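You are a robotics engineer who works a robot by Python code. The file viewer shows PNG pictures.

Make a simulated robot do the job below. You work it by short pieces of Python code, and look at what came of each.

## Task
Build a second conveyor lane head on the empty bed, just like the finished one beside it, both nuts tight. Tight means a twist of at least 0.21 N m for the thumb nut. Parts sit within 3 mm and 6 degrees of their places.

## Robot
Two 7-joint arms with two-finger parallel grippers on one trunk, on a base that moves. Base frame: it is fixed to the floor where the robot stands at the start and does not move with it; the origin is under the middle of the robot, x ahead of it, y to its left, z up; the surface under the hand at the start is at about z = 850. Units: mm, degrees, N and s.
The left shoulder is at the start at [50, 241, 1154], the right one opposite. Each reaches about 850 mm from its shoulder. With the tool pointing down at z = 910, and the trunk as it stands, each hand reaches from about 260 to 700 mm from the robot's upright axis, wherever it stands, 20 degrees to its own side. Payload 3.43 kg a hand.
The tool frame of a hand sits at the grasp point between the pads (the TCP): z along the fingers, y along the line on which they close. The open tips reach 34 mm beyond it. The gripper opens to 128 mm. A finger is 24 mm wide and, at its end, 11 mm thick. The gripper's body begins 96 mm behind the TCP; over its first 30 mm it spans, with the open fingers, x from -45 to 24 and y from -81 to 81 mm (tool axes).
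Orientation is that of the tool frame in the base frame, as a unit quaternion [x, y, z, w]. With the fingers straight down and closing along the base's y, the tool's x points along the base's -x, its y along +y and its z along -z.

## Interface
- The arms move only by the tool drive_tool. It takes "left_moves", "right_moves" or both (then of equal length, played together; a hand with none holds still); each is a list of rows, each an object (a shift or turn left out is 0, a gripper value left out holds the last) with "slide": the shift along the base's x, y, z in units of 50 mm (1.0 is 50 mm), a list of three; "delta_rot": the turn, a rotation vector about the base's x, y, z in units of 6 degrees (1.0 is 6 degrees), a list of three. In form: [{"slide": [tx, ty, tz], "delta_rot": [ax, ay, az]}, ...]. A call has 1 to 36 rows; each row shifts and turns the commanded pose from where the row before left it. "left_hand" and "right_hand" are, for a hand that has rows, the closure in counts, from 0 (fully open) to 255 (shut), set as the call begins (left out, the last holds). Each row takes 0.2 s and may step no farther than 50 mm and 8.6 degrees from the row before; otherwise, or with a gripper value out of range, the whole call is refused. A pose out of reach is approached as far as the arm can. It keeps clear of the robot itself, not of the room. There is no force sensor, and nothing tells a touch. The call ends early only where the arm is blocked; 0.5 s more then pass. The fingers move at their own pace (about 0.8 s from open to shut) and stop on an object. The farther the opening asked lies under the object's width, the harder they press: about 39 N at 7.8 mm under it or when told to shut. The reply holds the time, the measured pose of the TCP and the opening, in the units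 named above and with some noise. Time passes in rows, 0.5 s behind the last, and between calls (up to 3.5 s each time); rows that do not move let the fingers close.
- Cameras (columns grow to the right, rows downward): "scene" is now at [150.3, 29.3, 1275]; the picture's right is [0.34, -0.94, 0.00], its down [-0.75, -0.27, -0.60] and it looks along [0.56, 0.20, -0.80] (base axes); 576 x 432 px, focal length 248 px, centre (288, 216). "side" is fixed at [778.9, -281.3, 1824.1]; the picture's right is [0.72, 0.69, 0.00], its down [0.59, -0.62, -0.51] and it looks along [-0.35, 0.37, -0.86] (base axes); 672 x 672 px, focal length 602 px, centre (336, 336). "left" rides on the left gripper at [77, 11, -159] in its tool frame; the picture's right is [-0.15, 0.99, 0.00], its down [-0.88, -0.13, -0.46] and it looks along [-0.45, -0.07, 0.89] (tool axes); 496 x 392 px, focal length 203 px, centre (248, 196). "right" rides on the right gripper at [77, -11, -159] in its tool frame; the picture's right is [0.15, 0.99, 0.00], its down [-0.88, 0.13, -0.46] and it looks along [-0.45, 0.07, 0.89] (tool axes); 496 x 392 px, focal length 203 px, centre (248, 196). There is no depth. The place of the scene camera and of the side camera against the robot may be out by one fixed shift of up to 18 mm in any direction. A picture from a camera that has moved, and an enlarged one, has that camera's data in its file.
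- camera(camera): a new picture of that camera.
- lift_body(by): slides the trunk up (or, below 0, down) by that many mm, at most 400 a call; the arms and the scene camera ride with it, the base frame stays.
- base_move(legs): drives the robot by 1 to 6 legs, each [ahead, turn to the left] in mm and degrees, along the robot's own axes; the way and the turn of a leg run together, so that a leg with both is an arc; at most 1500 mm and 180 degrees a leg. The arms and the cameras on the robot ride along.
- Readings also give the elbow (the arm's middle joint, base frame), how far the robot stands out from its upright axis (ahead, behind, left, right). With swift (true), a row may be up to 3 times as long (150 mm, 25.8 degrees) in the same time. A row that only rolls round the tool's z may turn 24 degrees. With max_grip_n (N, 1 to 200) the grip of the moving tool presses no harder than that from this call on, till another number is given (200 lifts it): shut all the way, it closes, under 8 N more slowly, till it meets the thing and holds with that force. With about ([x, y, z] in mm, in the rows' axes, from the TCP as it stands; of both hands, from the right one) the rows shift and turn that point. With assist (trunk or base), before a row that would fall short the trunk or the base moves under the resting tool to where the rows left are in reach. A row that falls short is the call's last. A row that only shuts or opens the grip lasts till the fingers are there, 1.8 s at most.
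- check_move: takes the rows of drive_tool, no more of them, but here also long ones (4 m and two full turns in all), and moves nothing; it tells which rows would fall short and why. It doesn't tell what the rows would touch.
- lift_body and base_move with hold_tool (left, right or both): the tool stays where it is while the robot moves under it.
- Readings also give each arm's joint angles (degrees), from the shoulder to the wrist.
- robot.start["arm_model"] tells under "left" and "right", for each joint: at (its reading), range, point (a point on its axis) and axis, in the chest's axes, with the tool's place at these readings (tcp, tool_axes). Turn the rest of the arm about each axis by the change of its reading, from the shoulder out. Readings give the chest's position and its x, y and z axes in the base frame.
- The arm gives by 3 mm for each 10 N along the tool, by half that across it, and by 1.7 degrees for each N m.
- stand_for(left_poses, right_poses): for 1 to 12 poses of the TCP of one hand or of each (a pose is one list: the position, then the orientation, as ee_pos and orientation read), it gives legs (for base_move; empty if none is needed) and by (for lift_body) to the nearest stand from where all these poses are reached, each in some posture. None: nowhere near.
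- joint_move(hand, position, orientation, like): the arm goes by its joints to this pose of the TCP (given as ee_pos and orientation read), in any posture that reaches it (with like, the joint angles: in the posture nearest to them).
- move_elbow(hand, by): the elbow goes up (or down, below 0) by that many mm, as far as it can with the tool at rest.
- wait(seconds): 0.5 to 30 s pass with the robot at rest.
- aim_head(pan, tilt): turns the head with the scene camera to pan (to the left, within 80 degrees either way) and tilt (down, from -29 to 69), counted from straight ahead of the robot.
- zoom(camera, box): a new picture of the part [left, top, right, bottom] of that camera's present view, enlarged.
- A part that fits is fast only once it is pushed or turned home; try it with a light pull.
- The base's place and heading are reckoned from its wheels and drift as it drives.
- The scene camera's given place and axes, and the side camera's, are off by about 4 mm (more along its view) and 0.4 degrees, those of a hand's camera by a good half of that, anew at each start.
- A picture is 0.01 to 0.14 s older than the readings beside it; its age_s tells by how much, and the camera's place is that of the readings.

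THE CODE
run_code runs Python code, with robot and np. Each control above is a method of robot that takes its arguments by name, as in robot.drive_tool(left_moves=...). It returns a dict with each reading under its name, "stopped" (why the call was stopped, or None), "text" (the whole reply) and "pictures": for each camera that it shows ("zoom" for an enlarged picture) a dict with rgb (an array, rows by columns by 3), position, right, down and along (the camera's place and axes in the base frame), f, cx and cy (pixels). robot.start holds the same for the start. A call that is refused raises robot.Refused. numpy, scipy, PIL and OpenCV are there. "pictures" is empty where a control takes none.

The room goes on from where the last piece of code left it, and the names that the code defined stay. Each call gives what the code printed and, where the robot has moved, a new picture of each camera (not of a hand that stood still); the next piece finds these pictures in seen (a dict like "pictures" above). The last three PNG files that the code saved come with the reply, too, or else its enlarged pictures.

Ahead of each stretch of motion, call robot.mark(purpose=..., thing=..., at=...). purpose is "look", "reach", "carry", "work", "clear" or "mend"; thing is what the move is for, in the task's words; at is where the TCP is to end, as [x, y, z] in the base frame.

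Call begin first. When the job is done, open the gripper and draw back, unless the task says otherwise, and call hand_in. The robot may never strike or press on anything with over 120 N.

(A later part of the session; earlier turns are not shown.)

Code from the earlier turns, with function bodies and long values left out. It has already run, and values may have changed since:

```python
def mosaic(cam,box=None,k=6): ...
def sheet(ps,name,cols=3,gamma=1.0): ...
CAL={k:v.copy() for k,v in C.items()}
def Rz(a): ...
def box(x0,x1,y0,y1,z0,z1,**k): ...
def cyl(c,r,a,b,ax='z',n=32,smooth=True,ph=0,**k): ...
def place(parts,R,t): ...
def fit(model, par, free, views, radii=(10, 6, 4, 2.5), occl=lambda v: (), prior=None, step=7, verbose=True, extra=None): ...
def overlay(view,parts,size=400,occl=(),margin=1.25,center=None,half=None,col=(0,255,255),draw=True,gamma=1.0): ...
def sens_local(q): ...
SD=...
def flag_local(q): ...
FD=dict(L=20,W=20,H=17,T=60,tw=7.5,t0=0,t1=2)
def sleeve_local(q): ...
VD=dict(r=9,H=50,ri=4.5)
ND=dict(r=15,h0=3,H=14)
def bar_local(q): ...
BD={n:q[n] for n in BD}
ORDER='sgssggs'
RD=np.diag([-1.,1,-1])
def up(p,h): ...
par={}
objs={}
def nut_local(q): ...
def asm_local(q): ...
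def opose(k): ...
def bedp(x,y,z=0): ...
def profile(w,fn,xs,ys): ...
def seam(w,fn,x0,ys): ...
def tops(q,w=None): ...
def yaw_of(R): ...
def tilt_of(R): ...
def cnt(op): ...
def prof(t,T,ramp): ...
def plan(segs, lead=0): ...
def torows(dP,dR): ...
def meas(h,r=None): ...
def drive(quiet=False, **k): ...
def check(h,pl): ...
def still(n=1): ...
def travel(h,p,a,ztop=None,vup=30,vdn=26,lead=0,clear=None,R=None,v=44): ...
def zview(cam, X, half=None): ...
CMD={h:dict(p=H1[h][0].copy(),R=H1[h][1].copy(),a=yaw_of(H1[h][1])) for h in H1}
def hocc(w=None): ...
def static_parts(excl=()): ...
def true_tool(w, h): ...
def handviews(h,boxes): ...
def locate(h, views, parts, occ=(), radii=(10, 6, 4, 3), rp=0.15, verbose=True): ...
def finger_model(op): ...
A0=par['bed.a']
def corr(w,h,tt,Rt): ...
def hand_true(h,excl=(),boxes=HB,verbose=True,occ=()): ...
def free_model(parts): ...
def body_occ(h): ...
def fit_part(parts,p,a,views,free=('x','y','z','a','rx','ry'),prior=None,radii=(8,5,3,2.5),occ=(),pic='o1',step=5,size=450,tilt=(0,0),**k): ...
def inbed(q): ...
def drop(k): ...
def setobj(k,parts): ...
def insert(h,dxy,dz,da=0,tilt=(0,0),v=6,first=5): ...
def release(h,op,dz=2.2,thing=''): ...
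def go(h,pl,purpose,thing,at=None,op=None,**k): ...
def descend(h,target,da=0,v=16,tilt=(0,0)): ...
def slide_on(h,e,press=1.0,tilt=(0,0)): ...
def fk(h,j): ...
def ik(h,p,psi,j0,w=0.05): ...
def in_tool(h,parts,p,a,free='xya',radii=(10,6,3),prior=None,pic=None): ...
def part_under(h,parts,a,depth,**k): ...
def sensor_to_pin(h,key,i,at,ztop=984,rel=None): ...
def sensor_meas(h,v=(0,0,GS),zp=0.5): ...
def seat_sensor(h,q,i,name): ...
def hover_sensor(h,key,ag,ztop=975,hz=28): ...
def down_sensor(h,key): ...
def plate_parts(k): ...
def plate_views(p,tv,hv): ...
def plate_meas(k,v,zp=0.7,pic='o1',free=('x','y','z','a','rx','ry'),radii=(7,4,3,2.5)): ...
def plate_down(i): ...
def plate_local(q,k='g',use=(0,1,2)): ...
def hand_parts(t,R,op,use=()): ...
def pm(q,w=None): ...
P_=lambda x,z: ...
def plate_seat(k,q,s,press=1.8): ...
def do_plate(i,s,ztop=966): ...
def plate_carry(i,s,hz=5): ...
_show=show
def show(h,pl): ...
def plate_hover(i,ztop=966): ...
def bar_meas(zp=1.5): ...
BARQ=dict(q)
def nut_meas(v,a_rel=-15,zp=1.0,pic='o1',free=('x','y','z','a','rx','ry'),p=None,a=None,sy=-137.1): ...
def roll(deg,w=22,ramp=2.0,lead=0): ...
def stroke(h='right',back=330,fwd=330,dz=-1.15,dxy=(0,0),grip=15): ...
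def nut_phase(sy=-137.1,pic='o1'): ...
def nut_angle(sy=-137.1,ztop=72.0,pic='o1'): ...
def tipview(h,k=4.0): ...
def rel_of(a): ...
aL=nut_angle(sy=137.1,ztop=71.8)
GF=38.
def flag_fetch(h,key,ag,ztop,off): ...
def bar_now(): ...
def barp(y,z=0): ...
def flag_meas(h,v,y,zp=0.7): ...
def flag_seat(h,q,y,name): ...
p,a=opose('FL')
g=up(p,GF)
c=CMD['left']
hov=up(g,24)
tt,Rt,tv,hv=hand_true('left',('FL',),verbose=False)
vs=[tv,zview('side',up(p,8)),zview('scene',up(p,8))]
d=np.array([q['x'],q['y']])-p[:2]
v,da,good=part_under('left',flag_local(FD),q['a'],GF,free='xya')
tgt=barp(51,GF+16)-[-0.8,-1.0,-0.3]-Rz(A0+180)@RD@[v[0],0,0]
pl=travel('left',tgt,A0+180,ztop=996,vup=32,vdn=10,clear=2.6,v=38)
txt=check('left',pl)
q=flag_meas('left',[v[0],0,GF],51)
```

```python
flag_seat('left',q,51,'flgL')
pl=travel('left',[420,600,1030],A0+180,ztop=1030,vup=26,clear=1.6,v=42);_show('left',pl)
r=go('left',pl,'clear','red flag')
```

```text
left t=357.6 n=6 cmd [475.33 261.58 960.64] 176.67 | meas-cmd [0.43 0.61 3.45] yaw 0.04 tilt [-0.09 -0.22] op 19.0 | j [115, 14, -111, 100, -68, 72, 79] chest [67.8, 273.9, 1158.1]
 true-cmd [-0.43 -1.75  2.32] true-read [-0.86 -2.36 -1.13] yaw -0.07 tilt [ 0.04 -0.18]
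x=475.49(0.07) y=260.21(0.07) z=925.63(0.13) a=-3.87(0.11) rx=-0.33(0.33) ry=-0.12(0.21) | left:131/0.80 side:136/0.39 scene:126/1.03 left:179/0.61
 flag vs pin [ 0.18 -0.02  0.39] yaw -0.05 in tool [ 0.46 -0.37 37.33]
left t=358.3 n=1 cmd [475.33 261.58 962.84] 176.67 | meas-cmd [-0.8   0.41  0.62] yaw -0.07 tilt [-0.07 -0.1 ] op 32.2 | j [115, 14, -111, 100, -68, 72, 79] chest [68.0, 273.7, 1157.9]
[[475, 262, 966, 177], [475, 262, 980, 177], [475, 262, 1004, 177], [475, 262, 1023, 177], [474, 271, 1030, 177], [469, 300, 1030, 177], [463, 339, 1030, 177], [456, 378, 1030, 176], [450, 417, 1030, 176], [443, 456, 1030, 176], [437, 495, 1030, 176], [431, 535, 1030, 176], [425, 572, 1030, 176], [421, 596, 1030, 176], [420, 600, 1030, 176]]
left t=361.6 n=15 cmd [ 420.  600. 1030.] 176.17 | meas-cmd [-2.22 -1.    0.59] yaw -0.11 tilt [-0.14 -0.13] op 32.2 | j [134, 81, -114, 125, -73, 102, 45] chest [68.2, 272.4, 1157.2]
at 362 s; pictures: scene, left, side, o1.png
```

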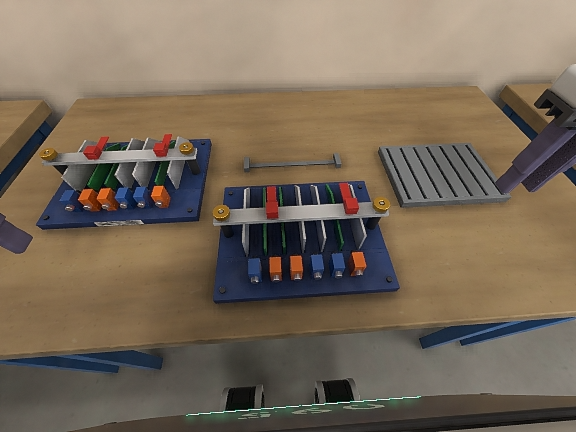

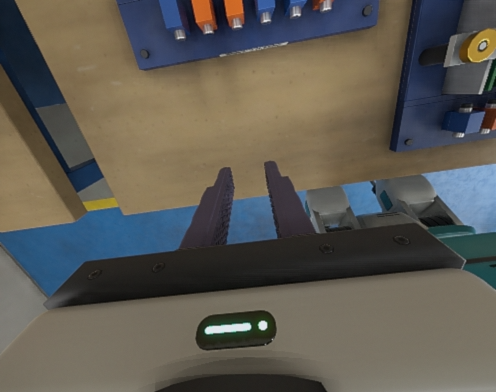

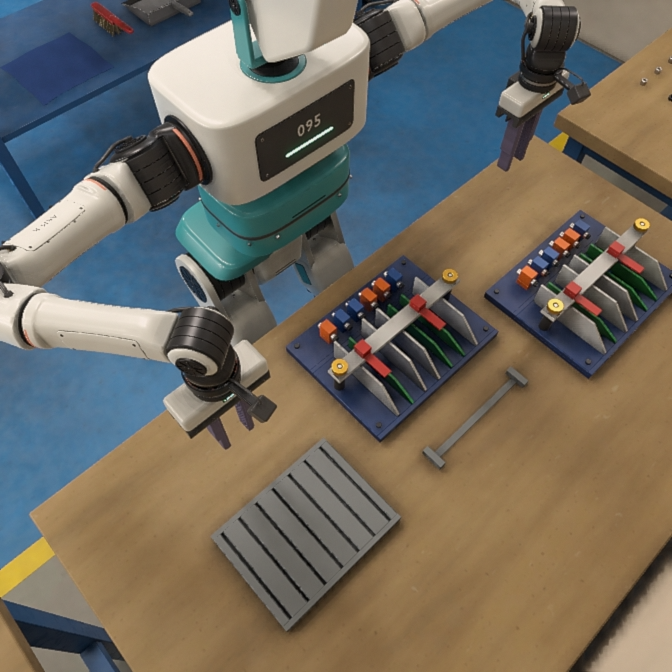

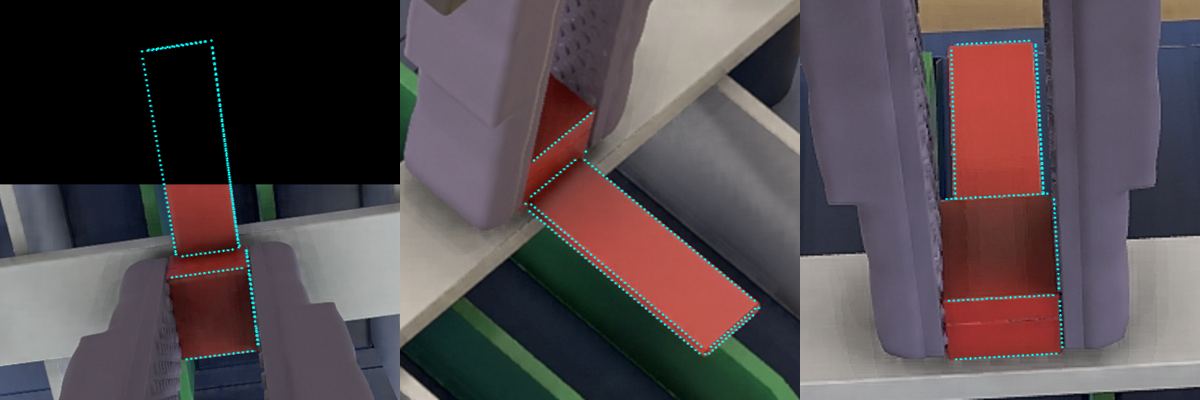

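```python
MS=mosaic('side',[280,200,672,445]);MC=mosaic('scene',[30,125,410,310])
# register the head camera on the two beds, as the trunk has risen a little
CAL['sceneF']=CAL['scene'].copy();MC['cam']='sceneF'
def frame(n): return (np.array([par[n+'.x'],par[n+'.y'],par['zt']+18]),par[n+'.a'])
def items(n):
    o,a=frame(n);L={}
    for s,k in enumerate(ORDER): L['plate%d%s'%(s,k)]=(plate_parts(k),[30.6,(s-3)*34,-11.4])
    for i in range(6): L['sensor%d'%(i+1)]=(sens_local(SD),[-86.1,(i-2.5)*34,0])
    for s,nm in((-1,'R'),(1,'L')):
        L['sleeve'+nm]=(sleeve_local(VD)[:1],[0,s*137,0]);L['nut'+nm]=([cyl((0,0),13.75,4.5,14.3)],[0,s*137,57.7])
    L['bar']=(bar_local(BD)[:1],[0,0,57.5]);L['flagR']=(flag_local(FD),[0,-85,57.8]);L['flagL']=(flag_local(FD),[0,51,57.8])
    return o,a,L
ALL={n:{k:place(ps,Rz(a),o+Rz(a)@p) for k,(ps,p) in L.items()} for n in('bed','pat') for o,a,L in[items(n)]}
bedsolid={n:place([box(-124.5,119.5,-155,155,-18,0,use=())],Rz(frame(n)[1]),frame(n)[0]) for n in ALL}
ref=objs['bed'][0](par)+objs['pat'][0](par)+objs['rack'][0](par)
fit(lambda q,w:ref,{},['cam:sceneF:%d'%i for i in range(3)],[MC],radii=(6,4,3),occl=lambda w:sum(ALL['bed'].values(),[]),step=14)
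res={}
for n in ALL:
    o,a,L=items(n)
    for k,(ps,p) in L.items():
        oc=sum([v for kk,v in ALL[n].items() if kk!=k],[])+bedsolid[n];c=o+Rz(a)@p
        fr=list('xyz')+([] if k[:3] in('sle','nut') else ['a'])
        q=fit(free_model(ps),dict(x=c[0],y=c[1],z=c[2],a=a,rx=0,ry=0),fr,[MS,MC],radii=(7,5,3,2.5),occl=lambda w:oc,step=5,prior=dict(x=2,y=2,z=2,a=3),verbose=False)
        res[n,k]=np.r_[Rz(-a)@(np.array([q['x'],q['y'],q['z']])-c),q['a']-a]
for k in L: print('%-9s'%k,'new',res['bed',k],' pattern',res['pat',k])
sheet([overlay(MS,ALL[n]['bar']+bedsolid[n],800,center=up(frame(n)[0],25),half=185,draw=False) for n in('bed','pat')],'o1',2)
sheet([overlay(MC,[],800,center=up(frame(n)[0],15),half=hf) for n,hf in(('pat',270),('bed',200))],'o2',2)
sheet([overlay(w,objs[k][0](par),300,margin=1.6) for k in('nutR','nutL') for w in(MS,MC)],'o3',4)
```

```text
cam:sceneF:0=-12.19(0.04) cam:sceneF:1=-0.13(0.02) cam:sceneF:2=1.06(0.06) | sceneF:1934/0.41
plate0s   new [-0.64 -0.25 -0.03  0.02]  pattern [ 0.1  -0.11 -0.07  0.08]
plate1g   new [ 1.    0.07 -0.07  0.01]  pattern [ 0.09 -0.06 -0.14 -0.06]
plate2s   new [-0.68  0.14 -0.07  0.  ]  pattern [-0.03 -0.17  0.02  0.03]
plate3s   new [ 0.66  0.16 -0.04 -0.  ]  pattern [-0.07 -0.1   0.01  0.02]
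plate4g   new [-0.66  0.29 -0.08 -0.03]  pattern [-0.14  0.01 -0.03 -0.05]
plate5g   new [-0.66  0.1  -0.33  0.2 ]  pattern [-0.03  0.12 -0.16 -0.06]
plate6s   new [ 0.56 -0.2  -0.26 -0.01]  pattern [-0.12 -0.04  0.    0.02]
sensor1   new [ 0.08 -0.17  0.08  0.22]  pattern [ 0.1  -0.11 -0.07 -0.21]
sensor2   new [ 0.08 -0.15  0.13 -0.31]  pattern [ 0.02 -0.13  0.07  0.1 ]
sensor3   new [ 0.1  -0.08  0.12 -0.19]  pattern [ 0.07  0.02 -0.03  0.35]
sensor4   new [0.09 0.   0.06 0.39]  pattern [ 0.02  0.04 -0.03  0.46]
sensor5   new [ 0.1  -0.01  0.06 -0.33]  pattern [ 0.    0.11 -0.03  0.32]
sensor6   new [0.07 0.05 0.07 0.27]  pattern [-0.02  0.12 -0.05  0.22]
sleeveR   new [ 0.27 -0.75  0.27  0.  ]  pattern [ 0.12 -0.22  0.44  0.  ]
nutR      new [ 0.09 -0.13  0.17  0.  ]  pattern [ 0.21 -0.14  0.61  0.  ]
sleeveL   new [0.35 0.62 0.12 0.  ]  pattern [-0.09  0.2   0.    0.  ]
nutL      new [0.17 0.14 0.07 0.  ]  pattern [0.   0.3  0.45 0.  ]
bar       new [ 0.81  0.62 -0.36 -0.  ]  pattern [-0.    0.03  0.11  0.05]
flagR     new [ 0.79  0.53  0.05 -0.03]  pattern [ 0.04 -0.12  0.34  0.01]
flagL     new [ 0.81  0.63 -0.    0.21]  pattern [-0.01  0.09  0.33 -0.05]
at 362 s; pictures: o1.png, o2.png, o3.png
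```

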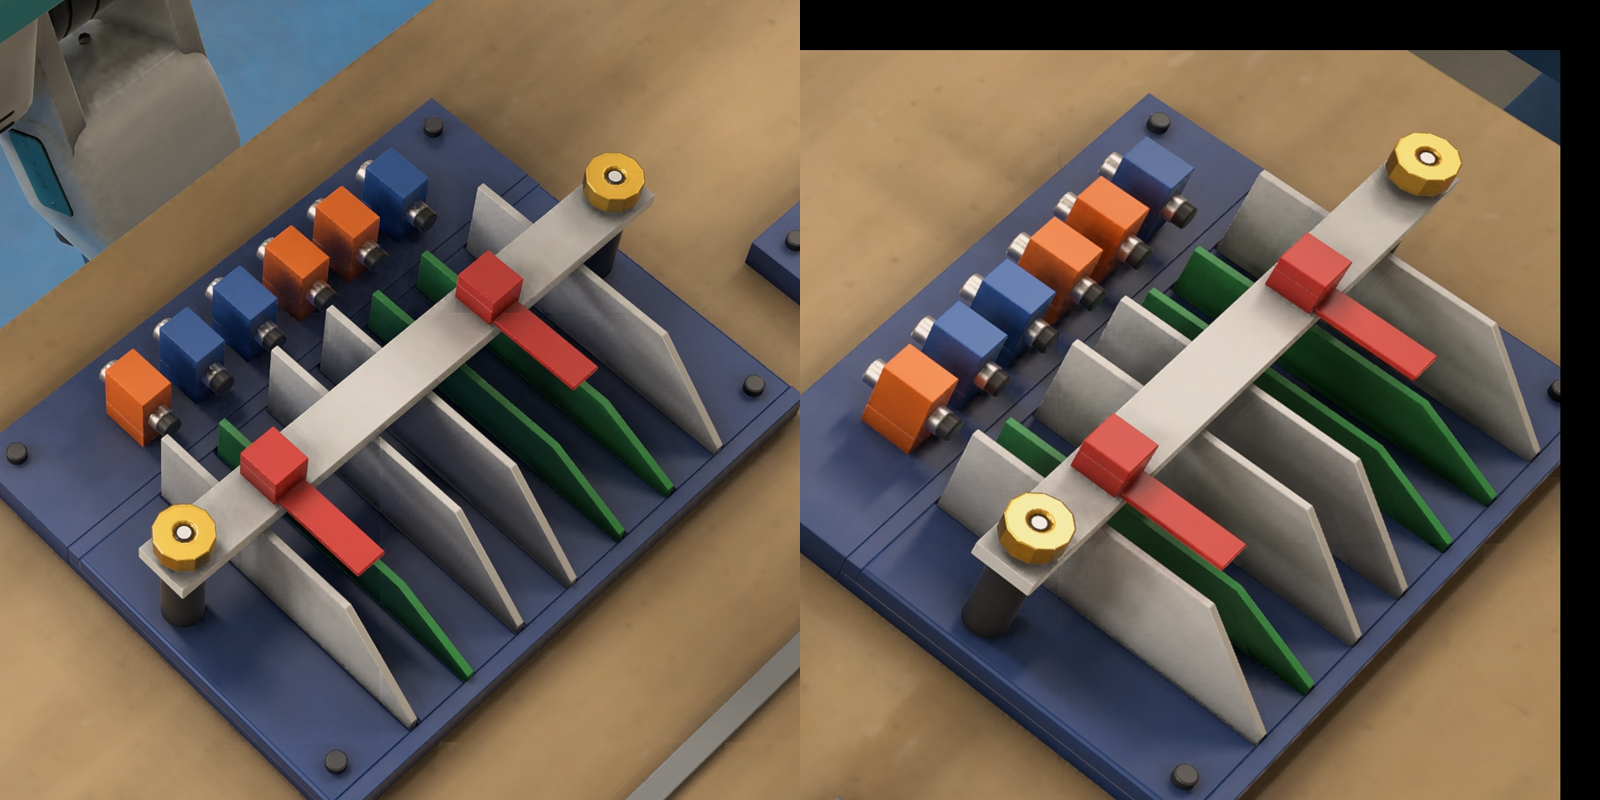

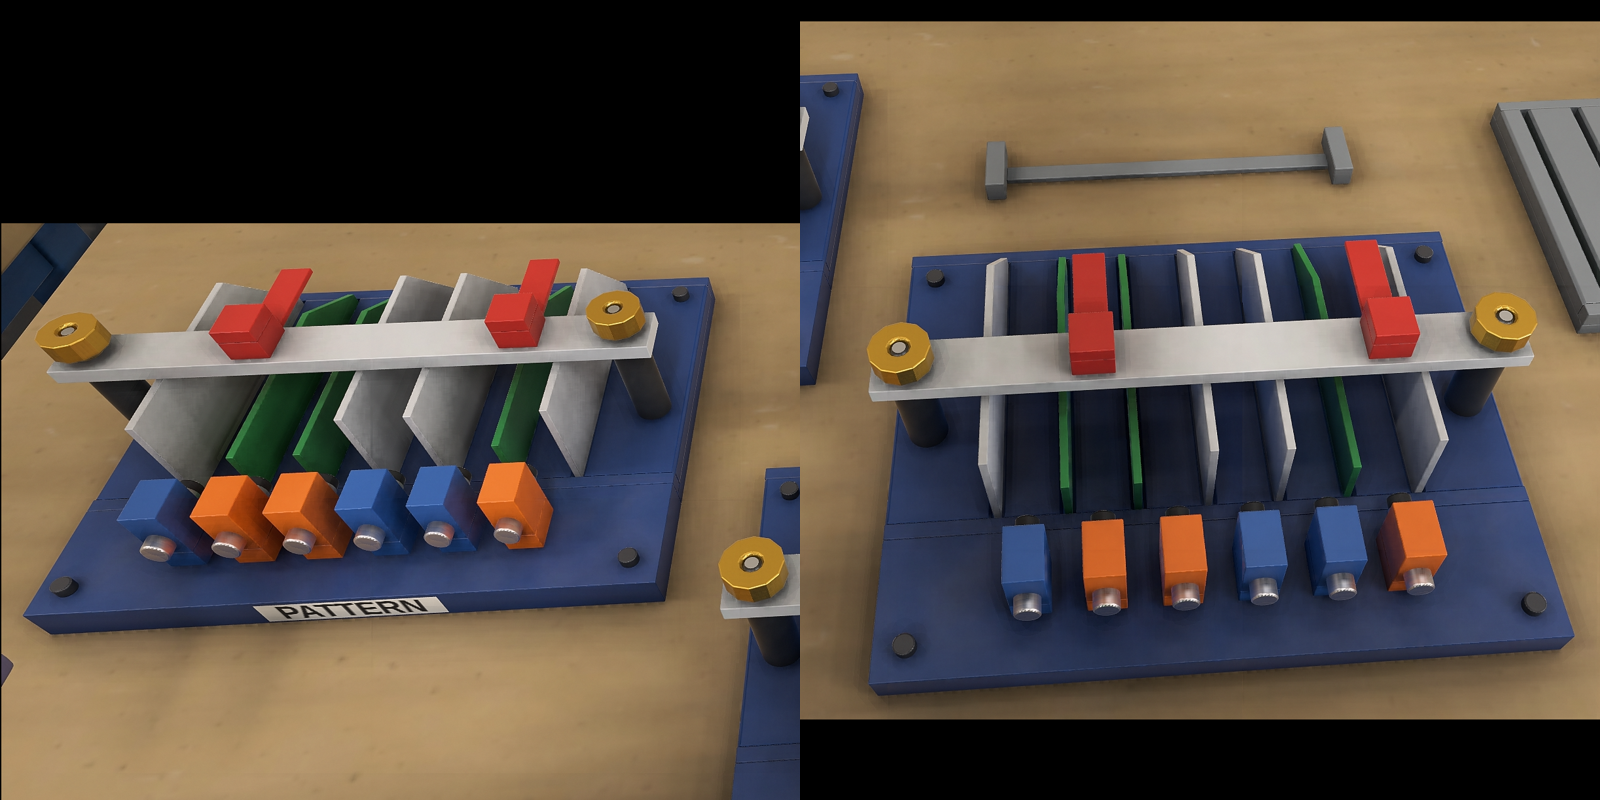

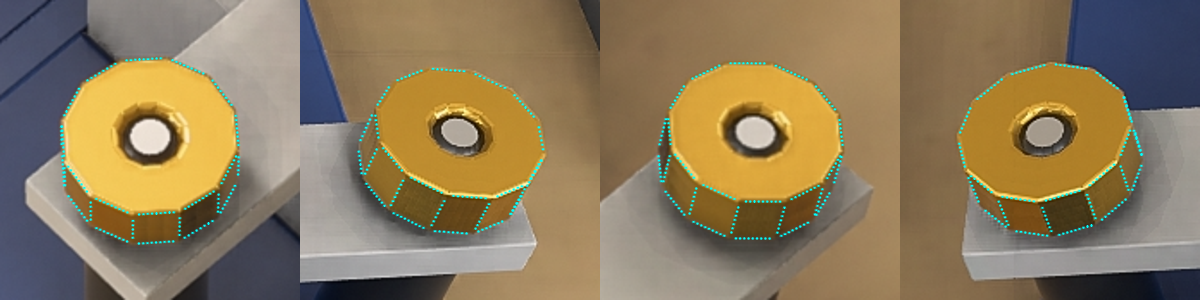

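```python
robot.mark(purpose='clear',thing='finished lane head',at=CMD['left']['p'].tolist())
r=drive(left=still(1),right=still(1),left_op=128.2,right_op=128.2)
```

```text
left t=362.8 n=1 cmd [ 420.  600. 1030.] 176.17 | meas-cmd [-0.83 -0.25  1.73] yaw -0.13 tilt [ 0.01 -0.05] op 127.9 | j [134, 81, -114, 125, -73, 102, 45] chest [68.2, 272.4, 1157.2]
right t=362.8 n=1 cmd [ 440. -130. 1010.] -183.83 | meas-cmd [-1.11 -0.25 -0.08] yaw -0.48 tilt [-0.11 -0.14] op 127.8 | j [123, 73, -112, 110, -78, 96, 36] chest [68.2, 272.4, 1157.2]
at 363 s; pictures: scene, right, left, side
```

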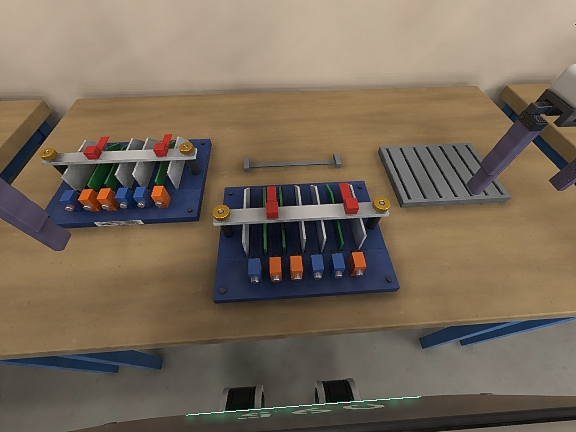

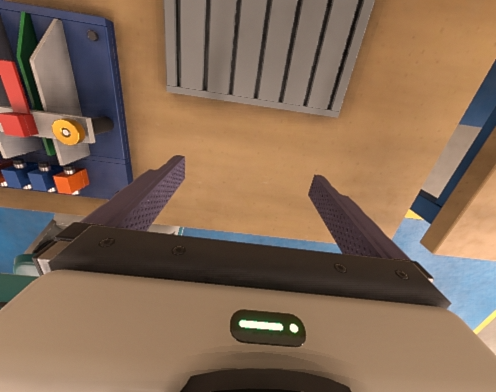

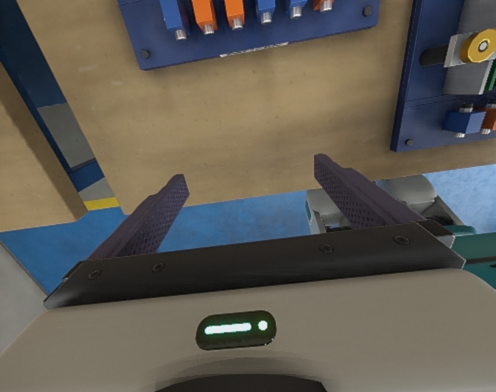

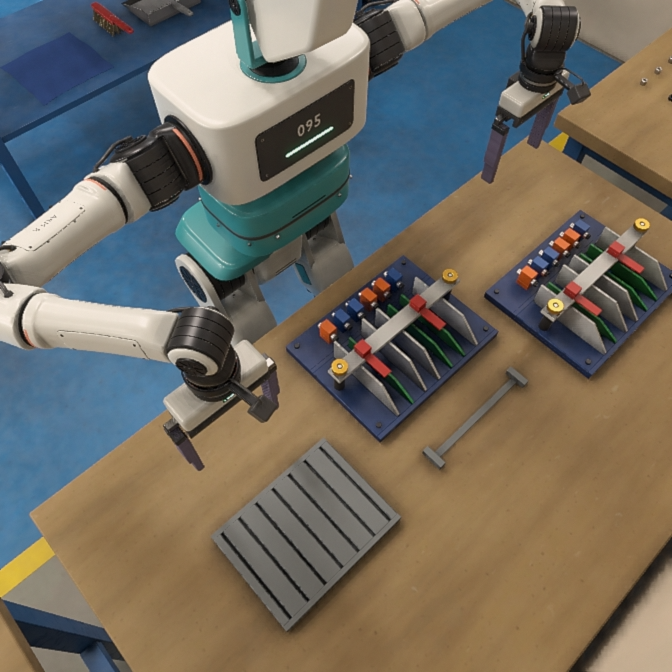

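Request:
hand_in()

```text
Handed in.
```

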